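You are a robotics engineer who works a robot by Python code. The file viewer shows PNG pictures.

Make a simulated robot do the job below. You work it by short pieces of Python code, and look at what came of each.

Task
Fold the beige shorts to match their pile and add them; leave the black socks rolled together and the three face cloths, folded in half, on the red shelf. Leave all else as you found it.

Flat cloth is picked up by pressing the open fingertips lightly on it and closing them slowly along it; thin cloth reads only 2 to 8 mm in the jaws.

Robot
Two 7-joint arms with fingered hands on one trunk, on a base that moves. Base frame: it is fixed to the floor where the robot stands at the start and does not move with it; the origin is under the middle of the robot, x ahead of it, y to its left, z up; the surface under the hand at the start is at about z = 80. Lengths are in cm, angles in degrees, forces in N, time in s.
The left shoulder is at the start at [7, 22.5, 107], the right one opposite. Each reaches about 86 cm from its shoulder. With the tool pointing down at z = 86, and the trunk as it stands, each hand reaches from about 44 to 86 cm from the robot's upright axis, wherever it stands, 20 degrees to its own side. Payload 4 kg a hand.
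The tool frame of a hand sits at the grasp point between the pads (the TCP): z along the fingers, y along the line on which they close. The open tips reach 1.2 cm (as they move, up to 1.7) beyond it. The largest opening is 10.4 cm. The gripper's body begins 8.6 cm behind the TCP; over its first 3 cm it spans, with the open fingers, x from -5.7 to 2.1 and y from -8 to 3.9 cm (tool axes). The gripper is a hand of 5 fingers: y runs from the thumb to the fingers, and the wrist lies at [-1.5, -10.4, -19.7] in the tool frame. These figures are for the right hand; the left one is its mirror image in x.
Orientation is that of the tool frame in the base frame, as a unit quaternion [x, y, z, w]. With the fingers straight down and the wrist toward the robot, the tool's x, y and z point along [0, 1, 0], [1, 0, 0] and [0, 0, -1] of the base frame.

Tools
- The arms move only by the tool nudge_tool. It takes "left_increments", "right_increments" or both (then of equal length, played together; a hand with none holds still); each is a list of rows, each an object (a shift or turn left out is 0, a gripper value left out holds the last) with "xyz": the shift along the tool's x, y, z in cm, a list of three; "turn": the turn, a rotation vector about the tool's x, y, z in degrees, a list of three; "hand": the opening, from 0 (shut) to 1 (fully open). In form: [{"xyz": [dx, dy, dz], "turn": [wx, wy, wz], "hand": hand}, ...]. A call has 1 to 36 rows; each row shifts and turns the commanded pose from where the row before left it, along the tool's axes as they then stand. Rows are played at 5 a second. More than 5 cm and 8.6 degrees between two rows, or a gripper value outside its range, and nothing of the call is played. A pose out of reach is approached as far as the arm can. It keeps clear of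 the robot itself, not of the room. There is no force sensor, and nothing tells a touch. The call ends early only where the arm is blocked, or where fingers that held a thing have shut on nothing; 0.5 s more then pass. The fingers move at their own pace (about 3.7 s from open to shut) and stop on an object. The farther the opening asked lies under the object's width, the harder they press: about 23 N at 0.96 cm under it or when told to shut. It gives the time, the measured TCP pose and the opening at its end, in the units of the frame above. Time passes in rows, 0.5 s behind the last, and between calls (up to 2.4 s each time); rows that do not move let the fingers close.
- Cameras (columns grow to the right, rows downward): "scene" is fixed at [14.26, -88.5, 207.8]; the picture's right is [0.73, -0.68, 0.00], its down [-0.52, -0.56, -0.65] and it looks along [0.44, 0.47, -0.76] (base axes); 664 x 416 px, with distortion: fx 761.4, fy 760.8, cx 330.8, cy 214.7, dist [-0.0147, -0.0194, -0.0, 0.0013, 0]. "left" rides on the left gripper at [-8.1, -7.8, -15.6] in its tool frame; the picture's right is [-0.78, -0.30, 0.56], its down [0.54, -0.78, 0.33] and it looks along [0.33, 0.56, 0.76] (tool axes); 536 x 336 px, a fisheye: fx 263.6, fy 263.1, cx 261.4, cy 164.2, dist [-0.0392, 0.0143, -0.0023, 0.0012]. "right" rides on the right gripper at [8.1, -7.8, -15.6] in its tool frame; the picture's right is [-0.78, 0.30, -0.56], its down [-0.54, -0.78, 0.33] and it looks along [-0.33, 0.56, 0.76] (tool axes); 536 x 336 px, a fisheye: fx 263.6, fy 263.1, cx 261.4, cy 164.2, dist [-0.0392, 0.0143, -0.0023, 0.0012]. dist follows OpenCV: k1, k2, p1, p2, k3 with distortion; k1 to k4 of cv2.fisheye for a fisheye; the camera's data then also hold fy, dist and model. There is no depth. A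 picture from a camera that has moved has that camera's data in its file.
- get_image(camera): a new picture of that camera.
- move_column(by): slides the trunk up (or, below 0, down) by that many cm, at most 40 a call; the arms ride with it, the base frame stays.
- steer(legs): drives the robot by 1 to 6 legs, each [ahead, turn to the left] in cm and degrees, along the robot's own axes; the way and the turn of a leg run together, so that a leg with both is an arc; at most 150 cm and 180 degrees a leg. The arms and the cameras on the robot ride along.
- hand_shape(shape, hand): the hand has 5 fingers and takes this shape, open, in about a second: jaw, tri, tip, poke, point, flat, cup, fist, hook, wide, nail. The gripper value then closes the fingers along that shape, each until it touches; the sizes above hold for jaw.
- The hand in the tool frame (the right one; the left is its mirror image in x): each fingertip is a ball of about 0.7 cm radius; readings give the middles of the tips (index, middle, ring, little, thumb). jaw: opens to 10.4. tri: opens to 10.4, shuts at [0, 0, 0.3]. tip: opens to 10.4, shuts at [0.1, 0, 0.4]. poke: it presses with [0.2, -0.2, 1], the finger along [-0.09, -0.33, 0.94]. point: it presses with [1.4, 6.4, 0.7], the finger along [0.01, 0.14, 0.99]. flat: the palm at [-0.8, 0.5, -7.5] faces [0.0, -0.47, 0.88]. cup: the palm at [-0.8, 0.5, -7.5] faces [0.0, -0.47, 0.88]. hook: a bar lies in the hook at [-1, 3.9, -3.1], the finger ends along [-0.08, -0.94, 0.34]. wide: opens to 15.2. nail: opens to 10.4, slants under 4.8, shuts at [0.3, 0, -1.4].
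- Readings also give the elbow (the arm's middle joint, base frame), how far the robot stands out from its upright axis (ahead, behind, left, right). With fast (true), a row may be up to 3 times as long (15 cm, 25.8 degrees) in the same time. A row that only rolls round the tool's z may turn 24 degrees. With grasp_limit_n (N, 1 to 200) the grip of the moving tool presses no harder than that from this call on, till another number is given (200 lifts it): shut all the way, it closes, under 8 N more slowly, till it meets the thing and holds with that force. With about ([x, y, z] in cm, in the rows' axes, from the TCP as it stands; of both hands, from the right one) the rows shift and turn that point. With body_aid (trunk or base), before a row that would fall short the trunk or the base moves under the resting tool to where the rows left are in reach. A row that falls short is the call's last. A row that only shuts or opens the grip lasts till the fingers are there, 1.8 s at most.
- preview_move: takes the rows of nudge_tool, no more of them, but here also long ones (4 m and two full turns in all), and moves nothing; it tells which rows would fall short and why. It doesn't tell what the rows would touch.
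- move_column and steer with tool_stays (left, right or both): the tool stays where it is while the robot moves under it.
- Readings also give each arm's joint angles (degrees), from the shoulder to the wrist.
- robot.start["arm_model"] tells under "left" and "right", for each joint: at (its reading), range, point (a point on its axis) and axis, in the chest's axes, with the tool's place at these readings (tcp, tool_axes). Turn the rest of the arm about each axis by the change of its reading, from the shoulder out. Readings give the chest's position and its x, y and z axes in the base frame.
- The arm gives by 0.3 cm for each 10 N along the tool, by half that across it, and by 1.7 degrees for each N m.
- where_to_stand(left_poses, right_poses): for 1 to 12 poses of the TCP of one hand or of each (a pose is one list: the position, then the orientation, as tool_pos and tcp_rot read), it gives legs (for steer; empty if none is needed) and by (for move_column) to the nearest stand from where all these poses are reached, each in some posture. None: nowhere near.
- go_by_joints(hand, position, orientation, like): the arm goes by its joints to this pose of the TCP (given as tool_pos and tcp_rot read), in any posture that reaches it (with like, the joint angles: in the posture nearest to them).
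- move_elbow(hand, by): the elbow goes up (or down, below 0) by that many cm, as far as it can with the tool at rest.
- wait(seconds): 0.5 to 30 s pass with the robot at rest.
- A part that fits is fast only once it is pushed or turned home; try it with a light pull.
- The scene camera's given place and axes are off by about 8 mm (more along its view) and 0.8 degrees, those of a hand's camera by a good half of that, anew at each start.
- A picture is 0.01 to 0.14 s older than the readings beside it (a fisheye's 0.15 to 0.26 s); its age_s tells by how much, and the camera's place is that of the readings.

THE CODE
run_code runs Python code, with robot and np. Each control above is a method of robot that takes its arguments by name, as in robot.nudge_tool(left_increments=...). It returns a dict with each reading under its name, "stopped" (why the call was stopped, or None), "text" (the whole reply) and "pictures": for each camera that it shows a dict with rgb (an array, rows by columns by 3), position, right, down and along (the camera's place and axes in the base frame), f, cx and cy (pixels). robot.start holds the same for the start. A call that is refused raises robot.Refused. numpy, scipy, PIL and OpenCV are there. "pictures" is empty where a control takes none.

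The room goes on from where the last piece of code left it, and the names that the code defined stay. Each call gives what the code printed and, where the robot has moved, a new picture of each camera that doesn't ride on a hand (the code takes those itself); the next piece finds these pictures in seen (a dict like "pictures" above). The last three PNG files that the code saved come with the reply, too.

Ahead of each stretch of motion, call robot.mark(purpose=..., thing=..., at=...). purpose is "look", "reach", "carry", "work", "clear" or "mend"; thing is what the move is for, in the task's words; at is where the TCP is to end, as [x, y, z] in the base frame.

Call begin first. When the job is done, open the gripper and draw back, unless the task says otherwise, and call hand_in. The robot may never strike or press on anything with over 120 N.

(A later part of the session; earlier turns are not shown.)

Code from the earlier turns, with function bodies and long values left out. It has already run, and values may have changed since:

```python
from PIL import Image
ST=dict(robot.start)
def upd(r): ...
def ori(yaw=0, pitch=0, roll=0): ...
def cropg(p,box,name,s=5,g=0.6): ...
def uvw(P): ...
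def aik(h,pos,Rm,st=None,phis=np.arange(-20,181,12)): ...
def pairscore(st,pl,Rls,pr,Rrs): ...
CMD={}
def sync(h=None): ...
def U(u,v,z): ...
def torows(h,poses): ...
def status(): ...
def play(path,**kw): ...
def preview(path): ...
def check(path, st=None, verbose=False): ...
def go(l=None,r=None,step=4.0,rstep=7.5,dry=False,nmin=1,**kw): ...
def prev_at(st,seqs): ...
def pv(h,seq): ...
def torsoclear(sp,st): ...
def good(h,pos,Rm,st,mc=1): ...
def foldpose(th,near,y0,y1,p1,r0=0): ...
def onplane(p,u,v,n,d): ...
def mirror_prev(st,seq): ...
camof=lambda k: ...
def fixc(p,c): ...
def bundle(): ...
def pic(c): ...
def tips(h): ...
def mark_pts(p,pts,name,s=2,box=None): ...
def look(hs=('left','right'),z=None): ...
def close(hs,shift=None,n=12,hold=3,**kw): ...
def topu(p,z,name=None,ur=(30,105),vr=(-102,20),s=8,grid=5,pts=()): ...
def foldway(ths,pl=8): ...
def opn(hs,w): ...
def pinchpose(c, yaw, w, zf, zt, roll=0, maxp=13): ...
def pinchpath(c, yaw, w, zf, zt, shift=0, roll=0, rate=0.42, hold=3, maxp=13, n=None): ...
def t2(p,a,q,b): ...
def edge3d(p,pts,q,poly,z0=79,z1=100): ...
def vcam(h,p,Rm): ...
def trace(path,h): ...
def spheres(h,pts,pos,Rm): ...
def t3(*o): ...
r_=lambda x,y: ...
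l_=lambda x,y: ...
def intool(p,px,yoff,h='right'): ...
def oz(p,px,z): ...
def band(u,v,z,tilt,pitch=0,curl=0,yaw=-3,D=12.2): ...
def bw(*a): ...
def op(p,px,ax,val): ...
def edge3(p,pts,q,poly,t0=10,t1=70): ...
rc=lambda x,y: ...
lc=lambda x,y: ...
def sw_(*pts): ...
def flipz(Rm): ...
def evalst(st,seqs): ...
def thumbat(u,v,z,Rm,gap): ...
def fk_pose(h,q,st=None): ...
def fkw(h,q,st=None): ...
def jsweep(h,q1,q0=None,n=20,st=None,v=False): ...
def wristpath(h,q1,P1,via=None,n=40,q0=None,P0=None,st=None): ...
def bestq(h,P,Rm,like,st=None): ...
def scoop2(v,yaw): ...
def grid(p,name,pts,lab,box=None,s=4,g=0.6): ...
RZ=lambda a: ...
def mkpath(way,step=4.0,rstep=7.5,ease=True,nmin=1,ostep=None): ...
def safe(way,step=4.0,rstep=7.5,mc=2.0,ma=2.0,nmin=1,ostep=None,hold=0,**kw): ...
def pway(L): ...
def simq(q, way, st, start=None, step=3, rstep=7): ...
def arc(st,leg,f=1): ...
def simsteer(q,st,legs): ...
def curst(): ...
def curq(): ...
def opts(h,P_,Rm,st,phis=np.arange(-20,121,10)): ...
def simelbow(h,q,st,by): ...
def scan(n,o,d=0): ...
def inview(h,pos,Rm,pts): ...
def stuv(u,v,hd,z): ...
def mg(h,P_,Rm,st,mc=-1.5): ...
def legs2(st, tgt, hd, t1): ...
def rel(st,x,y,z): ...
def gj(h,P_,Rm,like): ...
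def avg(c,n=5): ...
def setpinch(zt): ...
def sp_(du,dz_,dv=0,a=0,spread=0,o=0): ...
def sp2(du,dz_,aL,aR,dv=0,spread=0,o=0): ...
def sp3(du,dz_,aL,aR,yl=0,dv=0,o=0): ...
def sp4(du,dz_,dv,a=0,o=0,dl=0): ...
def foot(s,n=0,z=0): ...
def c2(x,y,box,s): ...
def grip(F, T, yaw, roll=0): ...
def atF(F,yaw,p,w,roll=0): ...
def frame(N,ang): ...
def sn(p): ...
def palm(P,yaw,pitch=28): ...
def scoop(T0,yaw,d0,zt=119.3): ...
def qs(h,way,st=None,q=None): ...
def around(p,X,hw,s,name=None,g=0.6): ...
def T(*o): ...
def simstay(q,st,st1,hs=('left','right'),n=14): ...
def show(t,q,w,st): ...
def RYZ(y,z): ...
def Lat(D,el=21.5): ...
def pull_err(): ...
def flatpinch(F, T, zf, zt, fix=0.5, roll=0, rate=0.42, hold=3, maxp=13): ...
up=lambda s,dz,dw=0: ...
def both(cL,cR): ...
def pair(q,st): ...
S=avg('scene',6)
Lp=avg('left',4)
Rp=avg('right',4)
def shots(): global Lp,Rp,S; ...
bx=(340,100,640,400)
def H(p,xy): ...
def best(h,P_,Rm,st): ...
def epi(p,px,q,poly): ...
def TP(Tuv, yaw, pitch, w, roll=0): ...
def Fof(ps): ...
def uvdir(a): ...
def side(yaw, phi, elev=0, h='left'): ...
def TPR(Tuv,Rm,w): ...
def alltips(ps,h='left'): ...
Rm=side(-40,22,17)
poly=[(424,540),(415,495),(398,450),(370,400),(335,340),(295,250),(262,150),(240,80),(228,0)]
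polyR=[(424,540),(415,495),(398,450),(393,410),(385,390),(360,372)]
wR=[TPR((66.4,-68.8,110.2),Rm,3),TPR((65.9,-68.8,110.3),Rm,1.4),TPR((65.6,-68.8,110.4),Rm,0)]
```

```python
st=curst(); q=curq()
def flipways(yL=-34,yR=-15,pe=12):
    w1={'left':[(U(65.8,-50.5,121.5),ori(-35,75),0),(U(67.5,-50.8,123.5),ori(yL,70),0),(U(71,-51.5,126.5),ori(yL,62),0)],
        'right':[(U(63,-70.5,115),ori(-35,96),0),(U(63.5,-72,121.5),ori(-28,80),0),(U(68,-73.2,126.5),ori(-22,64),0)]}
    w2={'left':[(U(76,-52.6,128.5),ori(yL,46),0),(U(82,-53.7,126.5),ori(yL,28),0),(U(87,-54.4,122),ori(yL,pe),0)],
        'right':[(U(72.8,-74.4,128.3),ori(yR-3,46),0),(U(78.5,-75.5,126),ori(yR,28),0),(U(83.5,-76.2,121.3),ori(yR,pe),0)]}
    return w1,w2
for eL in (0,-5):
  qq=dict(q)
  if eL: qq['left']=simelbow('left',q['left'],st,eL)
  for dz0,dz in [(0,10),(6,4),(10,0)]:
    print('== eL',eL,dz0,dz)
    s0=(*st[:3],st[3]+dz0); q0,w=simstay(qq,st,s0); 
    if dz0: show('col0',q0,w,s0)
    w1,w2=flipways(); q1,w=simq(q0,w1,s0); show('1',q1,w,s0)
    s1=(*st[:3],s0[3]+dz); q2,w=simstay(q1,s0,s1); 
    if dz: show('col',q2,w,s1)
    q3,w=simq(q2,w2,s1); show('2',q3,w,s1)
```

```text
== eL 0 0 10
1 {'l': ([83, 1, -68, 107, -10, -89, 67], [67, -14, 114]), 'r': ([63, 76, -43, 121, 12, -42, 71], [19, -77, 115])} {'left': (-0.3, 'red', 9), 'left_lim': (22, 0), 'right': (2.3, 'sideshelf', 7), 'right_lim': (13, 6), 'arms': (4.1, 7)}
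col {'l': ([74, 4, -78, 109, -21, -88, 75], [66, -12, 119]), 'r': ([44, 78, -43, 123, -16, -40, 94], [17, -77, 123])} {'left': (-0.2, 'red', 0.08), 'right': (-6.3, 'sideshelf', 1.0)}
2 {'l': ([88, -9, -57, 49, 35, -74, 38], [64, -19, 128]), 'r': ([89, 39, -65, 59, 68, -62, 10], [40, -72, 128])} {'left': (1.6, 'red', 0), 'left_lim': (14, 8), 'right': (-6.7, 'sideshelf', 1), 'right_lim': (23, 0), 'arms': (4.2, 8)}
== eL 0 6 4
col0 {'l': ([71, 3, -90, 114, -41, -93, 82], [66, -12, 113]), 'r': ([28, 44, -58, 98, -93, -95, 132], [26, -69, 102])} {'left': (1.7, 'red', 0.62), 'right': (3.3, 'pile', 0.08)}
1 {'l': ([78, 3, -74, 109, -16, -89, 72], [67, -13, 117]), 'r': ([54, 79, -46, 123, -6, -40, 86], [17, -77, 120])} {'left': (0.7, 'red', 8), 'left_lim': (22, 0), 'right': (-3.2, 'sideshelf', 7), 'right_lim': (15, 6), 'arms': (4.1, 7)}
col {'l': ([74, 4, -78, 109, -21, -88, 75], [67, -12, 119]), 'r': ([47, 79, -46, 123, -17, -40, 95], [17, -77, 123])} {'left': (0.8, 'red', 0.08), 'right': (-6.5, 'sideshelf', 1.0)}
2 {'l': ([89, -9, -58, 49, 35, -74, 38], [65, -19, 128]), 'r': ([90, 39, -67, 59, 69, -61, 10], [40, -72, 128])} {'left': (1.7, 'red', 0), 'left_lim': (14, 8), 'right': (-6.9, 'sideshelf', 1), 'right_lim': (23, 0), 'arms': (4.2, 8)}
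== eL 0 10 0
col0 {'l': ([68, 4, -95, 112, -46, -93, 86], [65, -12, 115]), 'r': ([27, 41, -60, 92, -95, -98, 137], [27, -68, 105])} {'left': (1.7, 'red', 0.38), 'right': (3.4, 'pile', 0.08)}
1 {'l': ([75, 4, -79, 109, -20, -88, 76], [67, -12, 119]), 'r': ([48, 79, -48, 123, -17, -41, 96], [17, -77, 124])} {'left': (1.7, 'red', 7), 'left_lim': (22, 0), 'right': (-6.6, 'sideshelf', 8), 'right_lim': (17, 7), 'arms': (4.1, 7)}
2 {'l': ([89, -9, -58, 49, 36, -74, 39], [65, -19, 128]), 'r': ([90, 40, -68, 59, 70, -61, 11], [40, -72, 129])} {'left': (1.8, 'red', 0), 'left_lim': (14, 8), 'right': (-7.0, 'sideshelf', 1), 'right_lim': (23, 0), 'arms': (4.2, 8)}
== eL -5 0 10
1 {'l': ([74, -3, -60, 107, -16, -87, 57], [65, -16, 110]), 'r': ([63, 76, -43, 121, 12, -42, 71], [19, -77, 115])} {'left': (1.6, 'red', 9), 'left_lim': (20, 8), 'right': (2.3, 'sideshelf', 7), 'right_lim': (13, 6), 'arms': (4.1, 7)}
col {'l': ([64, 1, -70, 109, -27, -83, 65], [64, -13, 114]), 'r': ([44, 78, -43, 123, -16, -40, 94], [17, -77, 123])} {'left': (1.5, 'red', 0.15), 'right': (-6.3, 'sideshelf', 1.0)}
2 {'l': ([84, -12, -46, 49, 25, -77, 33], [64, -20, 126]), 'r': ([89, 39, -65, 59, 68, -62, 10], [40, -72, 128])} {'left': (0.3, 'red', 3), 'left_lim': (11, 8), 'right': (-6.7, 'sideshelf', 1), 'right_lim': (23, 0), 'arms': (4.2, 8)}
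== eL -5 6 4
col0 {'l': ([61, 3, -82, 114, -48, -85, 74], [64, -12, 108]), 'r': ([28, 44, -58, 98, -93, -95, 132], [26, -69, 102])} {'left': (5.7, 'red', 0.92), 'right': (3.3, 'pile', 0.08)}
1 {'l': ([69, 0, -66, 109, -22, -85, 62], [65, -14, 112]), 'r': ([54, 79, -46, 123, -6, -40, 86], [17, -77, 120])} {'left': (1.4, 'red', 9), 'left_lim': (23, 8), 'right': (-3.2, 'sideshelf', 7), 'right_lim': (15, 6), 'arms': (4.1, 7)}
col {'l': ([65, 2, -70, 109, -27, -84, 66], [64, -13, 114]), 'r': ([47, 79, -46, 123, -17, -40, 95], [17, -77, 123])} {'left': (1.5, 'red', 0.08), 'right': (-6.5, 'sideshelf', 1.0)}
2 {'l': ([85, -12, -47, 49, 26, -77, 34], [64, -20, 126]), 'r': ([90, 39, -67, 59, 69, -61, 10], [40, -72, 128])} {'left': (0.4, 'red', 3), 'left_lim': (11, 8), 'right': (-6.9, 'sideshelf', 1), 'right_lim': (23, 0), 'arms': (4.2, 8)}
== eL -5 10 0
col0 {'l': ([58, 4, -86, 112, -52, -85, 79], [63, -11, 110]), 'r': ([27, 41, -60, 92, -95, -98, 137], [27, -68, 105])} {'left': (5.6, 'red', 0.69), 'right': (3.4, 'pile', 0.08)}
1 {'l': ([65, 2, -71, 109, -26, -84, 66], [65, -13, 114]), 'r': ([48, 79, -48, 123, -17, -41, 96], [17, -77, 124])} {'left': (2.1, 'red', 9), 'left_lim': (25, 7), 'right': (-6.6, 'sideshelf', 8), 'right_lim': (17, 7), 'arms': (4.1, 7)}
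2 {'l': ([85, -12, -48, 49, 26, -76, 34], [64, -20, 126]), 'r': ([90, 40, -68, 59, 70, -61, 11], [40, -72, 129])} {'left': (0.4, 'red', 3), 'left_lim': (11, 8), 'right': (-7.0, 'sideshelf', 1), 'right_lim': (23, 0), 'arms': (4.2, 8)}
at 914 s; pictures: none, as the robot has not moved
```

```python
def seg(yL,yR,pe):
    A={'left':[(U(65.8,-50.5,121.5),ori(-36,75),0),(U(67,-50.8,123),ori(yL,70),0)],'right':[(U(63,-70.5,115),ori(-33,96),0),(U(63.5,-72,121),ori(-24,80),0)]}
    B={'left':[(U(71,-51.5,126.5),ori(yL,60),0),(U(76,-52.6,128.5),ori(yL,46),0)],'right':[(U(68,-73.2,126.5),ori(yR-4,62),0),(U(72.8,-74.4,128.3),ori(yR,46),0)]}
    C={'left':[(U(82,-53.7,126.5),ori(yL,(46+pe)/2),0),(U(87,-54.4,122),ori(yL,pe),0)],'right':[(U(78.5,-75.5,126),ori(yR,(46+pe)/2),0),(U(83.5,-76.2,121.3),ori(yR,pe),0)]}
    return A,B,C
def sc(w): return min(w['left'][0],w['right'][0],w.get('arms',(99,))[0]-1,w.get('left_lim',(99,))[0]/3,w.get('right_lim',(99,))[0]/3)-(5 if any('_un' in k for k in w) else 0)
out=[]
for yL in (-36,-44):
  for yR in (-15,-5):
    A,B,C=seg(yL,yR,15); qA,wA=simq(q,A,st)
    for eL in (0,6):
      for eR in (0,-5,-9):
        qq=dict(qA)
        if eL: qq['left']=simelbow('left',qA['left'],st,eL)
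        if eR: qq['right']=simelbow('right',qA['right'],st,eR)
        qB,wB=simq(qq,B,st)
        for dz in (0,7):
            s1=(*st[:3],st[3]+dz); qc,wc=simstay(qB,st,s1); qC,wC_=simq(qc,C,s1)
            out.append((round(min(sc(wB),sc(wc),sc(wC_)),1),round(sc(wA),1),yL,yR,eL,eR,dz,wB,wc,wC_))
out.sort(key=lambda x:-x[0])
for o in out[:7]: print(o)
```

```text
(2.0, 1.9, -44, -15, 6, -5, 0, {'left': (2.0, 'red', 0), 'left_lim': (27, 0), 'right': (2.5, 'sideshelf', 5), 'right_lim': (15, 0), 'arms': (8.0, 1)}, {'left': (6.3, 'red', 0.08), 'right': (2.5, 'sideshelf', 0.08)}, {'left': (5.2, 'red', 4), 'left_lim': (17, 5), 'right': (2.6, 'sideshelf', 0), 'right_lim': (44, 5), 'arms': (7.0, 5)})
(2.0, 1.9, -44, -15, 6, -9, 0, {'left': (2.0, 'red', 0), 'left_lim': (27, 0), 'right': (2.6, 'sideshelf', 5), 'right_lim': (15, 0), 'arms': (8.0, 1)}, {'left': (6.3, 'red', 0.08), 'right': (2.6, 'sideshelf', 0.08)}, {'left': (5.2, 'red', 4), 'left_lim': (17, 5), 'right': (2.7, 'sideshelf', 0), 'right_lim': (44, 5), 'arms': (7.0, 5)})
(1.4, 1.9, -44, -15, 6, 0, 0, {'left': (2.0, 'red', 0), 'left_lim': (27, 0), 'right': (1.4, 'sideshelf', 5), 'right_lim': (15, 0), 'arms': (8.0, 1)}, {'left': (6.3, 'red', 0.08), 'right': (1.4, 'sideshelf', 0.08)}, {'left': (5.2, 'red', 4), 'left_lim': (17, 5), 'right': (1.5, 'sideshelf', 0), 'right_lim': (47, 0), 'arms': (7.0, 5)})
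(1.1, 1.9, -44, -5, 6, -9, 0, {'left': (2.0, 'red', 0), 'left_lim': (27, 0), 'right': (1.1, 'sideshelf', 5), 'right_lim': (15, 0), 'arms': (8.3, 0)}, {'left': (6.3, 'red', 0.08), 'right': (1.1, 'sideshelf', 0.08)}, {'left': (5.2, 'red', 4), 'left_lim': (17, 5), 'right': (1.2, 'sideshelf', 0), 'right_lim': (43, 5), 'arms': (9.0, 5)})
(1.0, 1.9, -44, -15, 0, 0, 0, {'left': (1.0, 'red', 3), 'left_lim': (27, 0), 'right': (1.4, 'sideshelf', 5), 'right_lim': (15, 0), 'arms': (8.0, 1)}, {'left': (2.3, 'red', 0.08), 'right': (1.4, 'sideshelf', 0.08)}, {'left': (2.2, 'red', 1), 'left_lim': (15, 5), 'right': (1.5, 'sideshelf', 0), 'right_lim': (47, 0), 'arms': (7.0, 5)})
(1.0, 1.9, -44, -15, 0, -5, 0, {'left': (1.0, 'red', 3), 'left_lim': (27, 0), 'right': (2.5, 'sideshelf', 5), 'right_lim': (15, 0), 'arms': (8.0, 1)}, {'left': (2.3, 'red', 0.08), 'right': (2.5, 'sideshelf', 0.08)}, {'left': (2.2, 'red', 1), 'left_lim': (15, 5), 'right': (2.6, 'sideshelf', 0), 'right_lim': (44, 5), 'arms': (7.0, 5)})
(1.0, 1.9, -44, -15, 0, -9, 0, {'left': (1.0, 'red', 3), 'left_lim': (27, 0), 'right': (2.6, 'sideshelf', 5), 'right_lim': (15, 0), 'arms': (8.0, 1)}, {'left': (2.3, 'red', 0.08), 'right': (2.6, 'sideshelf', 0.08)}, {'left': (2.2, 'red', 1), 'left_lim': (15, 5), 'right': (2.7, 'sideshelf', 0), 'right_lim': (44, 5), 'arms': (7.0, 5)})
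at 914 s; pictures: none, as the robot has not moved
```

```python
A,B,C=seg(-44,-15,15)
robot.mark(purpose='work',thing='cream face cloth',at=U(83.5,-76.2,121.3).round(1).tolist())
ok=safe(A,step=1.6,rstep=5,mc=1.5)
if ok:
    keep={h:list(CMD[h]) for h in CMD}
    upd(robot.move_elbow(hand='left',by=6)); upd(robot.move_elbow(hand='right',by=-6)); sync(); status()
    ok=safe(B,step=1.5,rstep=5,mc=1.8,hold=1)
shots()
Image.fromarray(Rp['rgb']).resize((1072,672),Image.BICUBIC).save('r.png')
Image.fromarray(Lp['rgb']).resize((1072,672),Image.BICUBIC).save('l.png')
```

```text
(11, {'left': (1.7, 'red', 5), 'right': (2.1, 'sideshelf', 10), 'arms': (8.1, 9)}, {'left': [67.0, -14.0, 112.0], 'right': [10.0, -77.0, 116.0]})
left [ 64.14 -54.33 123.06] err [-0.06 -0.04  0.06] 0.3 w 0.04 elbow [67.3, -13.8, 112.0] q [79.0, 8.0, -77.0, 118.0, -20.0, -82.0, 77.0]
right [ 59.47 -75.28 121.08] err [-0.11 -0.    0.08] 0.3 w 0.0 elbow [9.8, -77.1, 115.9] q [41.0, 86.0, -47.0, 130.0, -44.0, -52.0, 117.0]
base [21.02, -21.96, -22.4] chest [21.26, -21.97, 117.67] t 916.2
left [ 64.16 -54.36 122.98] err [0. 0. 0.] 0.0 w 0.04 elbow [68.0, -13.2, 118.0] q [91.0, 9.0, -86.0, 118.0, -14.0, -86.0, 88.0]
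right [ 59.56 -75.3  120.99] err [0. 0. 0.] 0.0 w 0.0 elbow [9.8, -76.2, 110.2] q [8.0, 77.0, -9.0, 130.0, -41.0, -45.0, 106.0]
base [21.02, -21.96, -22.4] chest [21.27, -21.97, 117.56] t 918.8
(10, {'left': (1.8, 'red', 0), 'right': (2.8, 'sideshelf', 7), 'arms': (8.0, 1)}, {'left': [67.0, -12.0, 125.0], 'right': [23.0, -78.0, 116.0]})
left [ 73.01 -56.56 128.6 ] err [-0.08  0.01  0.1 ] 0.3 w 0.04 elbow [67.4, -12.4, 124.8] q [102.0, 10.0, -73.0, 95.0, 28.0, -70.0, 68.0]
right [ 68.69 -78.1  128.37] err [-0.05  0.07  0.07] 0.5 w 0.0 elbow [23.4, -78.1, 115.4] q [77.0, 62.0, -41.0, 101.0, 53.0, -52.0, 29.0]
base [21.02, -21.96, -22.4] chest [21.25, -21.96, 117.55] t 921.3
at 921 s; pictures: scene, r.png, l.png
```

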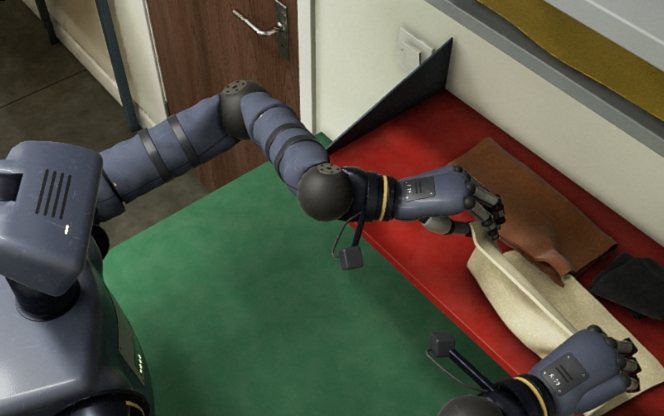

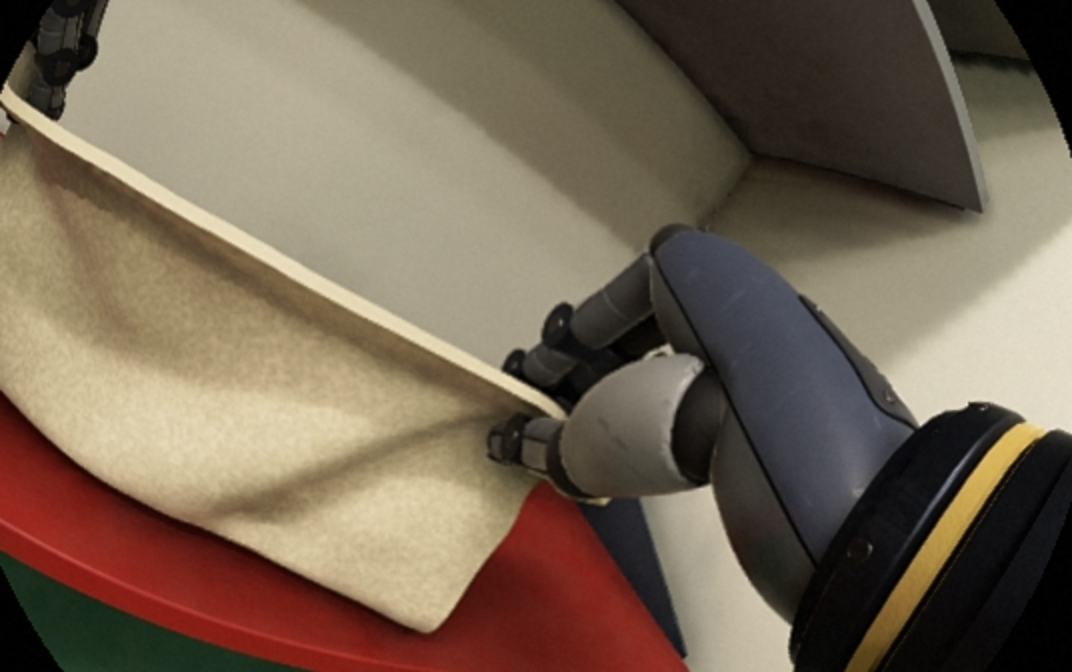

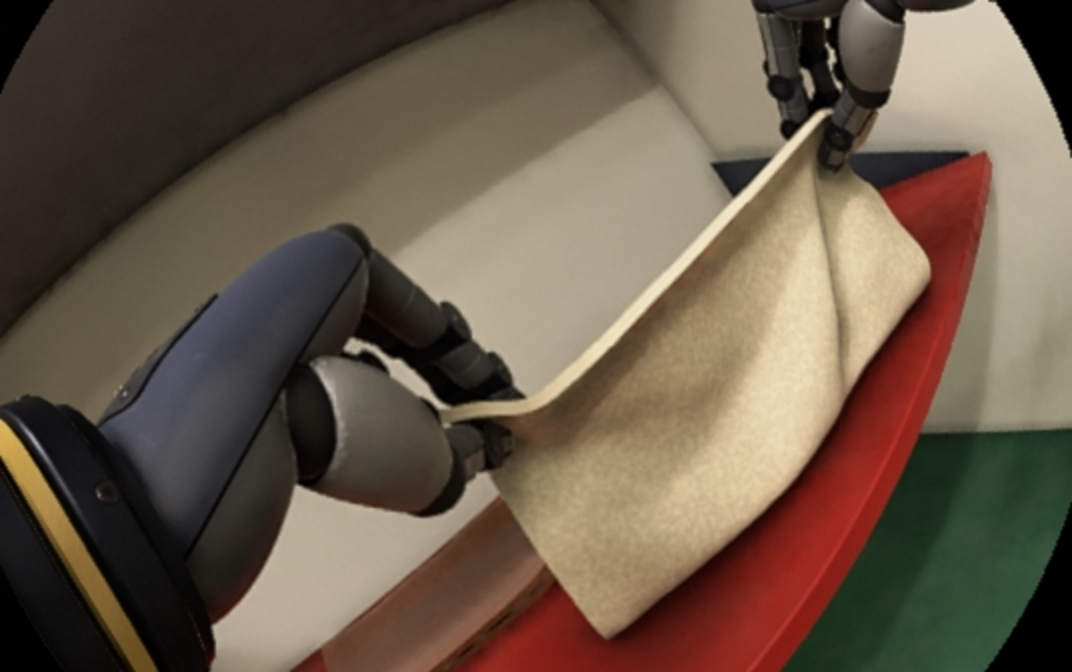

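```python
C={'left':[(U(82,-53.7,126.5),ori(-44,30),0),(U(86.7,-54.4,122.3),ori(-42,14),0)],'right':[(U(78.5,-75.5,126),ori(-13,30),0),(U(83,-76.2,121.3),ori(-10,12),0)]}
robot.mark(purpose='work',thing='cream face cloth',at=U(83,-76.2,121.3).round(1).tolist())
safe(C,step=1.3,rstep=5,mc=1.8,hold=2)
shots()
Image.fromarray(Rp['rgb']).resize((1072,672),Image.BICUBIC).save('r.png')
Image.fromarray(Lp['rgb']).resize((1072,672),Image.BICUBIC).save('l.png')
a=topu(S,118.3,None,(62,105),(-85,-40),12); b=topu(Rp,118.3,None,(62,105),(-90,-45),12); Image.fromarray(np.hstack([a,b])).save('t.png')
```

```text
(12, {'left': (5.3, 'red', 8), 'right': (3.0, 'sideshelf', 0), 'arms': (7.3, 11)}, {'left': [63.0, -21.0, 127.0], 'right': [39.0, -71.0, 122.0]})
left [ 83.58 -58.94 122.38] err [-0.1  -0.    0.08] 0.4 w 0.04 elbow [62.7, -20.8, 127.9] q [108.0, -7.0, -77.0, 40.0, 68.0, -66.0, 31.0]
right [ 78.78 -80.39 121.36] err [-0.05  0.12  0.06] 0.3 w 0.0 elbow [39.3, -71.2, 122.1] q [97.0, 32.0, -52.0, 47.0, 66.0, -75.0, -4.0]
base [21.02, -21.96, -22.4] chest [21.24, -21.95, 117.51] t 924.4
at 924 s; pictures: scene, r.png, l.png, t.png
```

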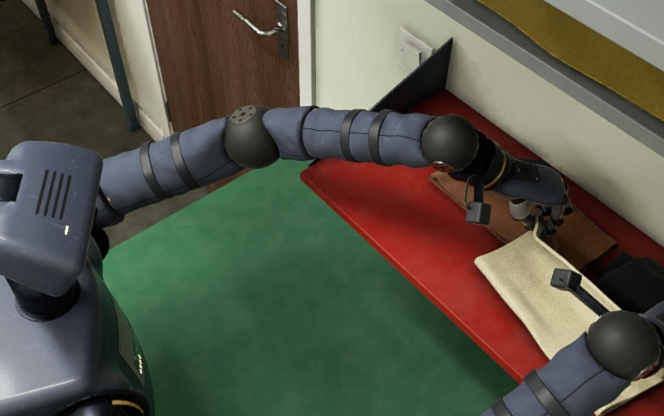

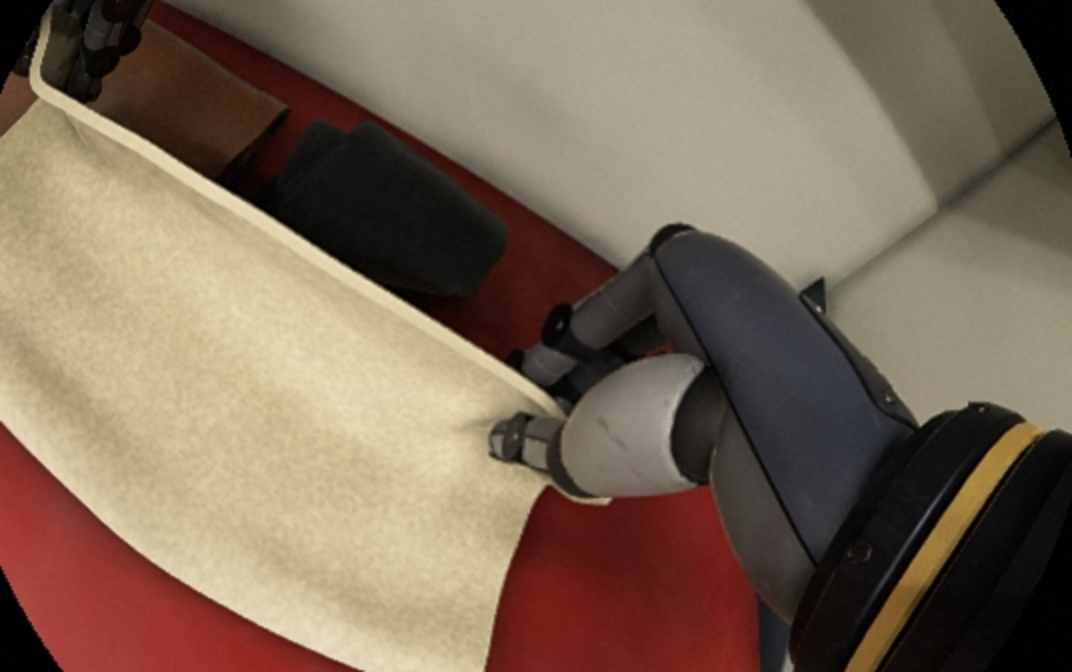

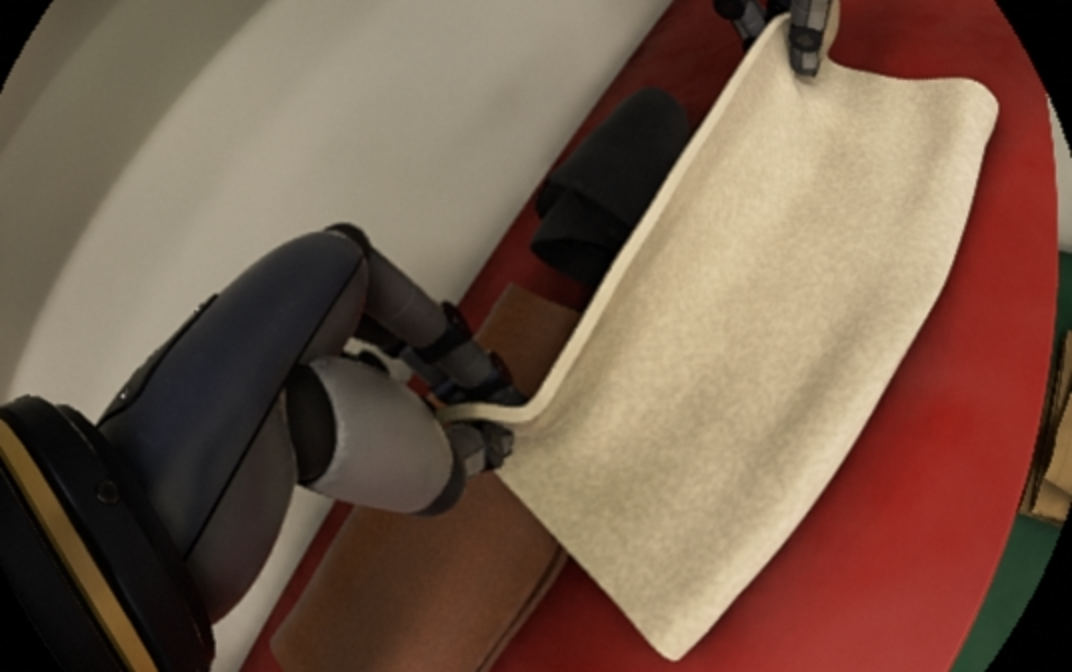

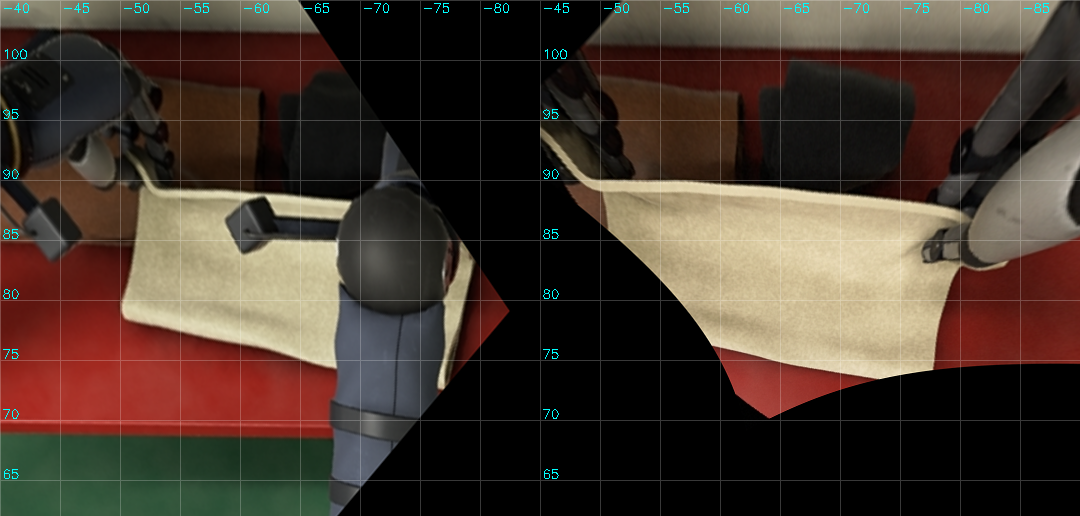

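```python
print('foldL',T((S,((476.5-340)*3,(263-100)*3),bx,3),H(Lp,(675,658))))
RL=ori(-40,12); RR=ori(-10,10)
wD={'left':[(U(87.6,-54.5,120.9),RL,0)],'right':[(U(83.7,-76.6,119.7),RR,0)]}
wE={'left':[(U(88.2,-54.8,121),RL,1.5),(U(89.2,-55.3,121.6),RL,3.2),(U(91.5,-55.3,123),RL,3.4),(U(90,-53,127),ori(-40,22),3.4)],
    'right':[(U(84.4,-76.8,119.8),RR,1.5),(U(85.4,-77.2,120.6),RR,3.2),(U(87.5,-78.3,123.3),RR,3.4),(U(86,-79,127),ori(-10,22),3.4)]}
st=curst(); q1,w=simq(curq(),wD,st); show('D',q1,w,st); q2,w=simq(q1,wE,st); show('E',q2,w,st)
```

```text
foldL (array([ 78.6, -50.4, 118.1]), [0.35, 0.35])
D {'l': ([107, -10, -77, 32, 69, -66, 28], [62, -19, 128]), 'r': ([97, 29, -52, 40, 66, -74, -7], [44, -68, 122])} {'left': (6.9, 'red', 0), 'left_lim': (13, 0), 'right': (1.6, 'socks', 0), 'right_lim': (38, 0), 'arms': (6.9, 0)}
E {'l': ([112, -5, -82, 38, 71, -58, 31], [63, -16, 130]), 'r': ([112, 16, -52, 3, 73, -62, -29], [46, -61, 131])} {'left': (6.8, 'socks', 0), 'left_lim': (6, 1), 'right': (1.6, 'socks', 0), 'right_lim': (1, 1), 'arms': (6.7, 0), 'left_un': (1.8, 1), 'right_un': (1.4, 2)}
at 924 s; pictures: none, as the robot has not moved
```

```python
wD={'left':[(U(87.6,-54.5,120.9),ori(-42,16),0)],'right':[(U(83.7,-76.6,119.8),ori(-12,13),0)]}
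wE={'left':[(U(88.1,-54.9,121.2),ori(-43,19),1.5),(U(88.9,-55.4,122),ori(-44,23),3.2),(U(91,-55.3,123.3),ori(-44,28),3.4),(U(88,-51,128),ori(-42,36),3.4)],
    'right':[(U(84.4,-76.8,120.1),ori(-13,16),1.5),(U(85.3,-77.2,121),ori(-14,21),3.2),(U(87.3,-78.3,123.4),ori(-15,28),3.4),(U(84,-79,127.5),ori(-12,36),3.4)]}
q1,w=simq(curq(),wD,st); show('D',q1,w,st); q2,w=simq(q1,wE,st); show('E',q2,w,st)
if not any('_un' in k for k in w):
    robot.mark(purpose='work',thing='cream face cloth',at=U(83.7,-76.6,119.8).round(1).tolist())
    safe(wD,step=0.9,rstep=4,mc=1)
    robot.mark(purpose='clear',thing='cream face cloth',at=U(84,-79,127.5).round(1).tolist())
    safe(wE,step=1.3,rstep=4,mc=0.5,ostep=0.45,hold=1)
shots()
Image.fromarray(Rp['rgb']).resize((1072,672),Image.BICUBIC).save('r.png')
Image.fromarray(Lp['rgb']).resize((1072,672),Image.BICUBIC).save('l.png')
a=topu(S,118.3,None,(62,105),(-85,-30),10); b=topu(Rp,118.3,None,(62,105),(-90,-35),10); Image.fromarray(np.hstack([a,b])).save('t.png')
```

```text
D {'l': ([106, -5, -78, 42, 66, -63, 32], [64, -17, 127]), 'r': ([95, 32, -52, 47, 64, -72, -2], [43, -69, 121])} {'left': (5.7, 'red', 0), 'left_lim': (18, 0), 'right': (1.9, 'socks', 0), 'right_lim': (43, 0), 'arms': (7.6, 0)}
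E {'l': ([108, 10, -80, 69, 50, -54, 52], [67, -9, 128]), 'r': ([91, 40, -46, 60, 64, -54, 1], [39, -72, 119])} {'left': (4.9, 'red', 2), 'left_lim': (19, 0), 'right': (2.0, 'socks', 0), 'right_lim': (46, 0), 'arms': (7.8, 0)}
(2, {'left': (5.6, 'red', 1), 'right': (1.9, 'socks', 1), 'arms': (7.5, 0)}, {'left': [63.0, -20.0, 127.0], 'right': [39.0, -71.0, 121.0]})
left [ 84.44 -59.14 120.95] err [-0.14 -0.06  0.05] 0.1 w 0.04 elbow [63.3, -20.0, 127.6] q [107.0, -5.0, -82.0, 43.0, 70.0, -61.0, 34.0]
right [ 79.53 -80.79 119.89] err [0.02 0.15 0.09] 0.3 w 0.0 elbow [39.2, -71.5, 121.1] q [95.0, 33.0, -52.0, 48.0, 64.0, -72.0, -1.0]
base [21.02, -21.96, -22.4] chest [21.27, -21.96, 117.54] t 925.5
(17, {'left': (5.5, 'red', 9), 'right': (1.9, 'socks', 0), 'arms': (7.6, 0)}, {'left': [66.0, -12.0, 129.0], 'right': [35.0, -74.0, 119.0]})
left [ 85.18 -55.56 128.08] err [0.02 0.05 0.08] 0.1 w 3.24 elbow [66.4, -11.7, 128.9] q [110.0, 11.0, -84.0, 69.0, 52.0, -53.0, 54.0]
right [ 79.63 -83.38 127.54] err [-0.05 -0.02  0.04] 0.2 w 3.39 elbow [35.3, -74.2, 119.2] q [91.0, 41.0, -47.0, 61.0, 64.0, -54.0, 2.0]
base [21.02, -21.96, -22.4] chest [21.29, -21.95, 117.58] t 929.3
at 929 s; pictures: scene, r.png, l.png, t.png
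```

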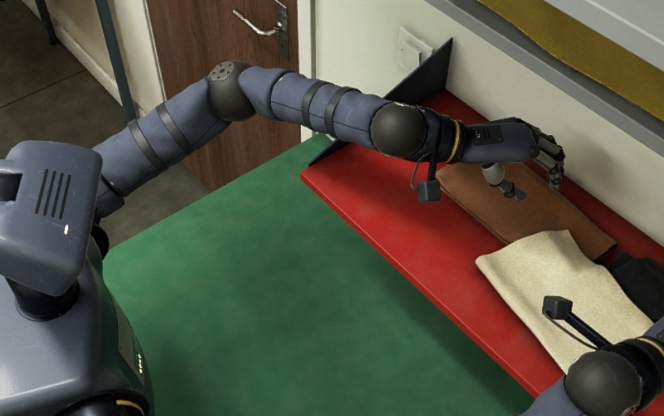

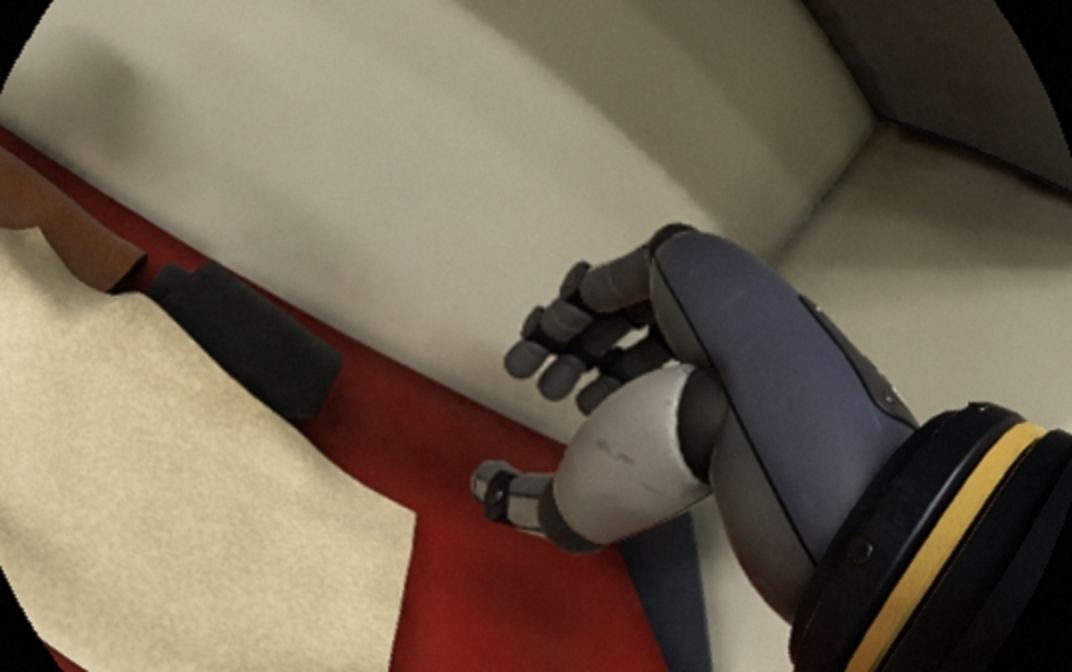

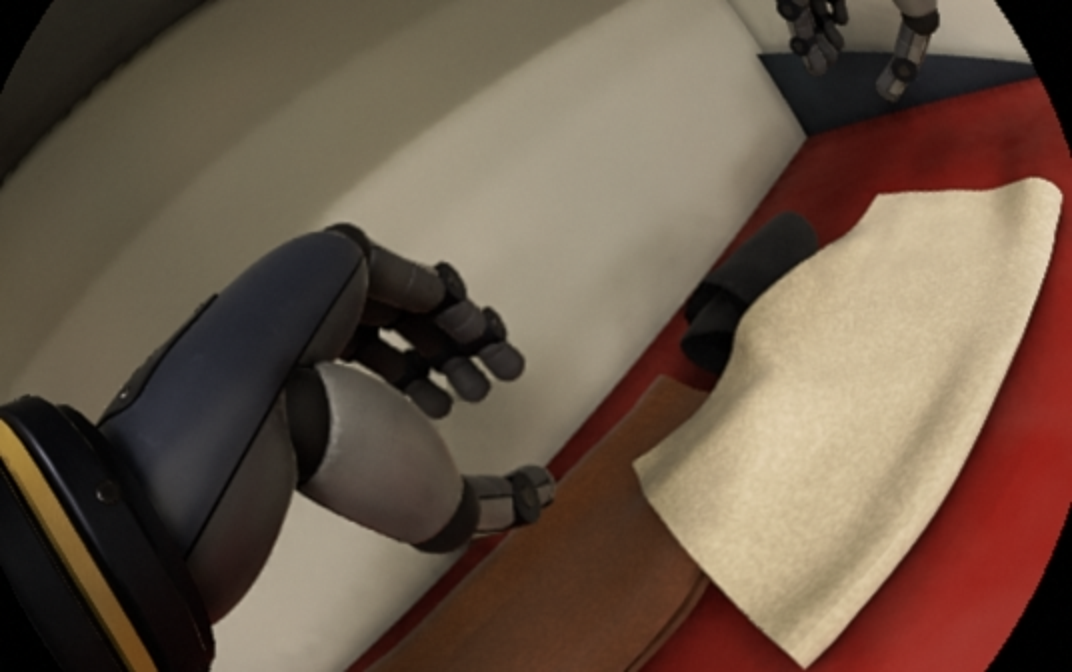

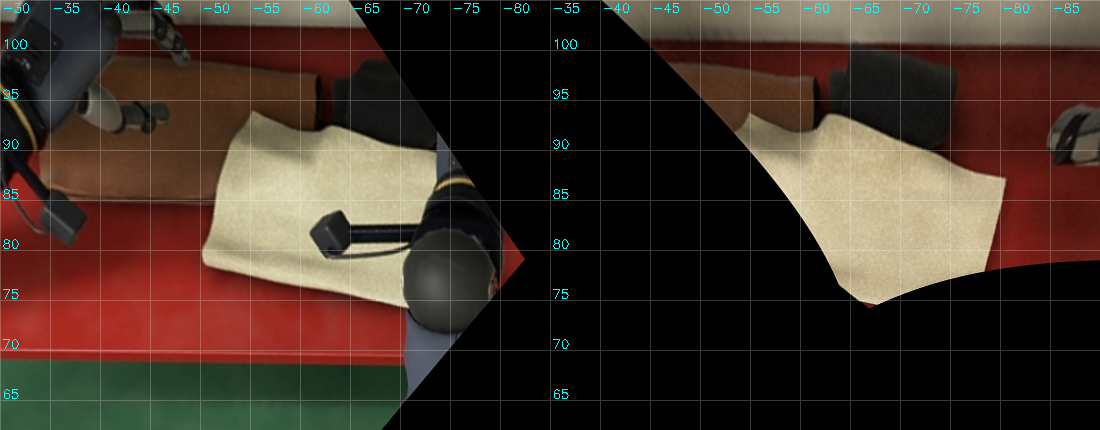

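```python
def SS(x,y): return (S,(x,y),(0,0),1)
print('C4',t2(Lp,(633,464),Rp,(38,228)),T(SS(568,230),H(Lp,(633,464))))
print('C3',t2(Lp,(878,195),Rp,(416,513)))
print('foldL',T(SS(476,263),H(Lp,(805,667))))
polyR=[(38,228),(70,270),(110,293),(140,293),(200,350),(280,415),(340,470),(416,513)]
for px in [(680,425),(720,380),(738,325),(770,285),(810,255),(845,236)]: print(px,epi(Lp,px,Rp,polyR))
for z in (117.5,118.5,119.5): print(z,op(Lp,(1040,178),2,z),op(Lp,(1062,200),2,z),op(Lp,(985,410),2,z),op(Lp,(900,560),2,z))
cropg(S,(440,170,664,416),'s.png',4,0.9); cropg(Lp,(300,70,536,336),'l.png',4,0.9)
```

```text
C4 (array([ 93.5, -55.1, 118.5]), 0.0) (array([ 94.1, -55.3, 118.1]), [0.06, 0.06])
C3 (array([ 88. , -81.1, 117.5]), 0.04)
foldL (array([ 79. , -50.3, 117.4]), [0.17, 0.17])
(680, 425) (array([ 91.9, -58.1, 118.7]), 0.01, array([ 62., 260.]))
(720, 380) (array([100.2, -67.5, 111.4]), 0.01, array([206., 354.]))
(738, 325) (array([ 90.1, -63.7, 120.8]), 0.0, array([139., 293.]))
(770, 285) (array([ 84. , -61. , 125.2]), 0.0, array([ 46., 238.]))
(810, 255) (array([ 88.5, -70.1, 120.4]), 0.0, array([241., 384.]))
(845, 236) (array([ 89. , -75.6, 117.9]), 0.01, array([326., 457.]))
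117.5 [ 74.7 -79.9 117.5] [ 73.3 -77.  117.5] [ 76.4 -62.  117.5] [ 77.6 -55.  117.5]
118.5 [ 74.5 -78.  118.5] [ 73.1 -75.4 118.5] [ 76.1 -61.2 118.5] [ 77.3 -54.6 118.5]
119.5 [ 74.3 -76.2 119.5] [ 73.  -73.7 119.5] [ 75.8 -60.4 119.5] [ 76.9 -54.2 119.5]
at 929 s; pictures: s.png, l.png
```

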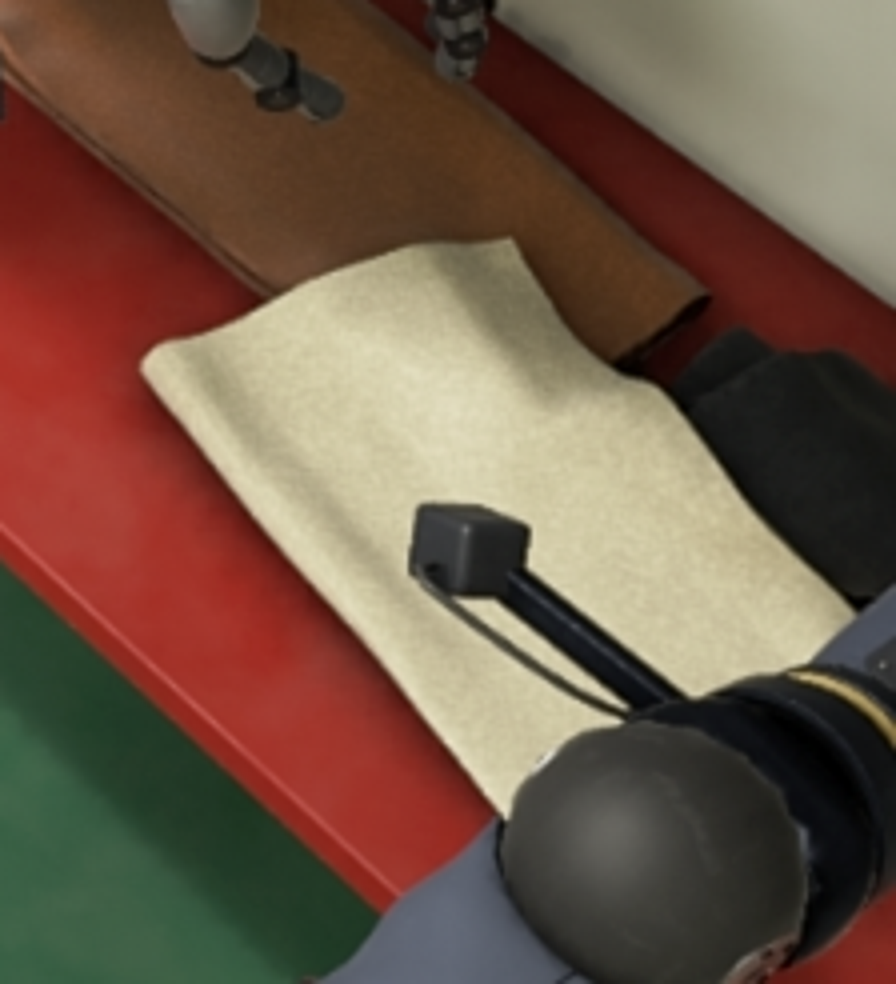

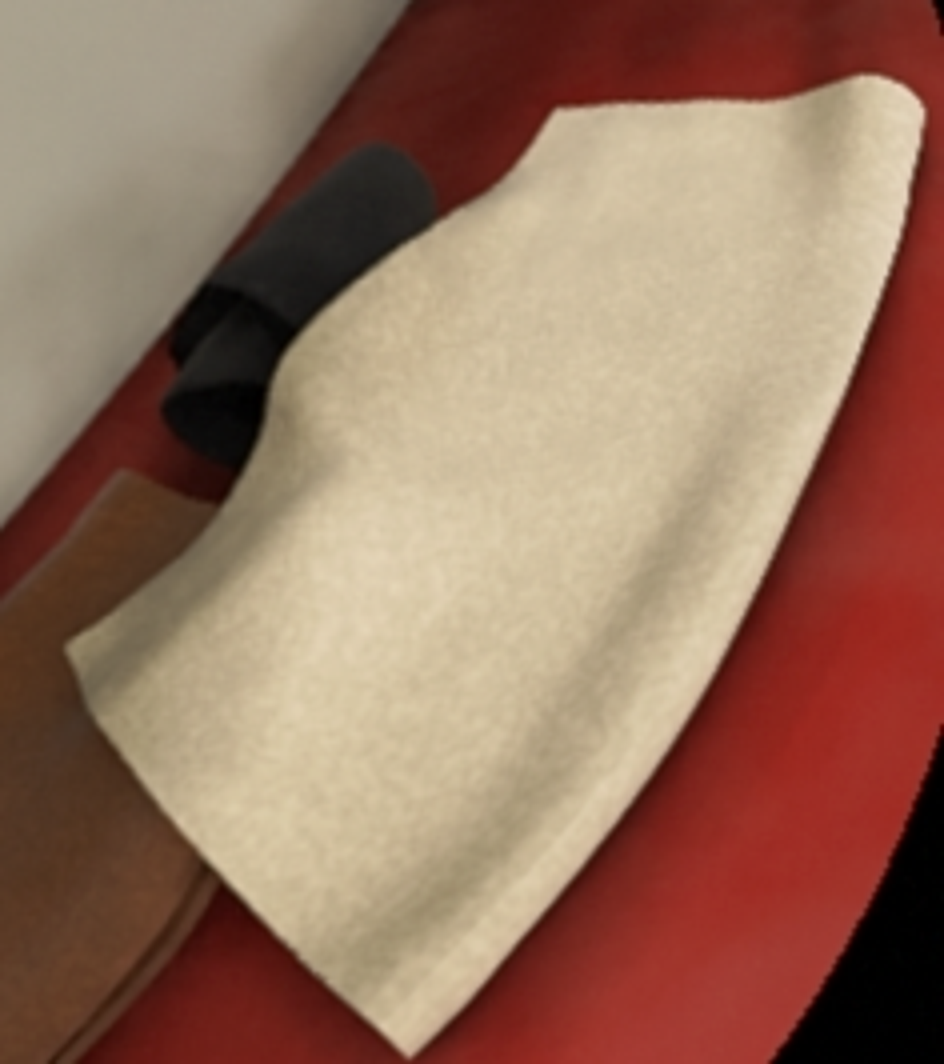

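```python
st=curst(); q=curq()
RL=ori(-38,32); RR=ori(-12,32)
dirv=np.array([-0.978,0.21,0]); L0=np.array([80.8,-54.8,118.75]); R0=np.array([76.6,-74.0,118.8])
def low(h,P_,Rm):
    t=np.array([[0.6,0.7,0.4],[-1.1,0.7,0.4],[-2.7,0.8,0],[0,-0.8,0.3]])*[(-1 if h=='left' else 1),1,1]
    return (t@Rm.T)[:,2].round(2)
print(low('left',L0,RL))
w1={'left':[(U(83,-53.5,125),ori(-40,34),1.0),(U(*(L0+[0,0,2.5])),RL,0)],'right':[(U(79.5,-76,124.5),ori(-12,34),1.0),(U(*(R0+[0,0,2.5])),RR,0)]}
q1,w=simq(q,w1,st); show('1',q1,w,st)
w2={'left':[(U(*L0),RL,0),(U(*(L0+3.2*dirv)),RL,0)],'right':[(U(*R0),RR,0),(U(*(R0+3.2*dirv)),RR,0)]}
q2,w=simq(q1,w2,st); show('2',q2,w,st)
```

```text
[ 0.03  0.03  0.42 -0.68]
1 {'l': ([108, 4, -87, 78, 44, -65, 70], [66, -12, 128]), 'r': ([79, 55, -47, 90, 60, -59, 20], [32, -76, 115])} {'left': (5.2, 'red', 4), 'left_lim': (27, 4), 'right': (4.1, 'sideshelf', 4), 'right_lim': (54, 4), 'arms': (4.8, 4)}
2 {'l': ([107, 6, -88, 86, 41, -69, 77], [67, -11, 127]), 'r': ([74, 61, -46, 99, 60, -57, 24], [28, -77, 114])} {'left': (2.7, 'red', 0), 'left_lim': (28, 0), 'right': (2.8, 'red', 0), 'right_lim': (45, 1), 'arms': (4.8, 0)}
at 929 s; pictures: none, as the robot has not moved
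```

```python
robot.mark(purpose='mend',thing='cream face cloth',at=U(*(R0+3.2*dirv)).round(1).tolist())
safe(w1,step=1.6,rstep=5,mc=2,ostep=0.5,hold=1)
dL=(tips('left')[[0,1,2,4],2]-ST['left_tool_pos'][2]); dR=(tips('right')[[0,1,2,4],2]-ST['right_tool_pos'][2]); print(dL.round(2),dR.round(2))
L0[2]=118.55-dL.min(); R0[2]=118.6-dR.min()
w2={'left':[(U(*L0),RL,0)],'right':[(U(*R0),RR,0)]}
safe(w2,step=0.9,rstep=5,mc=0.5)
w3={'left':[(U(*(L0+3.2*dirv)),RL,0)],'right':[(U(*(R0+3.2*dirv)),RR,0)]}
safe(w3,step=0.6,rstep=5,mc=0.5)
shots()
Image.fromarray(Rp['rgb']).resize((1072,672),Image.BICUBIC).save('r.png')
Image.fromarray(Lp['rgb']).resize((1072,672),Image.BICUBIC).save('l.png')
a=topu(S,118.3,None,(62,105),(-85,-30),10); b=topu(Rp,118.3,None,(62,105),(-90,-35),10); Image.fromarray(np.hstack([a,b])).save('t.png')
```

```text
(9, {'left': (5.2, 'red', 8), 'right': (4.2, 'sideshelf', 8), 'arms': (4.8, 8)}, {'left': [66.0, -15.0, 128.0], 'right': [28.0, -77.0, 115.0]})
left [ 77.83 -58.98 121.27] err [0.06 0.04 0.02] 0.3 w 0.0 elbow [65.6, -15.2, 127.7] q [108.0, 4.0, -87.0, 78.0, 44.0, -65.0, 70.0]
right [ 72.55 -77.99 121.34] err [-0.   -0.02  0.04] 0.4 w 0.0 elbow [27.4, -77.4, 115.4] q [80.0, 56.0, -48.0, 91.0, 60.0, -58.0, 21.0]
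base [21.02, -21.96, -22.4] chest [21.28, -21.97, 117.61] t 931.8
[-0.1  -0.12  0.15 -0.44] [-0.19 -0.13  0.15 -0.34]
(4, {'left': (3.0, 'red', 3), 'right': (2.9, 'red', 3), 'arms': (4.8, 0)}, {'left': [66.0, -15.0, 127.0], 'right': [27.0, -77.0, 114.0]})
left [ 77.74 -58.95 119.07] err [-0.03  0.07  0.08] 0.3 w 0.0 elbow [66.1, -15.1, 126.4] q [105.0, 5.0, -88.0, 80.0, 41.0, -65.0, 73.0]
right [ 72.57 -77.94 119.  ] err [0.02 0.03 0.06] 0.4 w 0.0 elbow [26.6, -77.5, 114.4] q [76.0, 57.0, -48.0, 93.0, 59.0, -55.0, 22.0]
base [21.02, -21.96, -22.4] chest [21.26, -21.95, 117.61] t 933.1
(7, {'left': (3.0, 'red', 0), 'right': (2.9, 'red', 0), 'arms': (4.8, 0)}, {'left': [66.0, -15.0, 127.0], 'right': [24.0, -78.0, 114.0]})
left [ 74.73 -58.06 119.14] err [0.05 0.12 0.15] 0.3 w 0.0 elbow [66.1, -14.5, 127.2] q [107.0, 6.0, -88.0, 87.0, 40.0, -70.0, 76.0]
right [ 69.45 -77.06 119.07] err [-0.01  0.07  0.13] 0.6 w 0.0 elbow [23.6, -78.0, 114.4] q [74.0, 62.0, -46.0, 100.0, 60.0, -56.0, 25.0]
base [21.02, -21.96, -22.4] chest [21.26, -21.96, 117.6] t 935.0
at 935 s; pictures: scene, r.png, l.png, t.png
```

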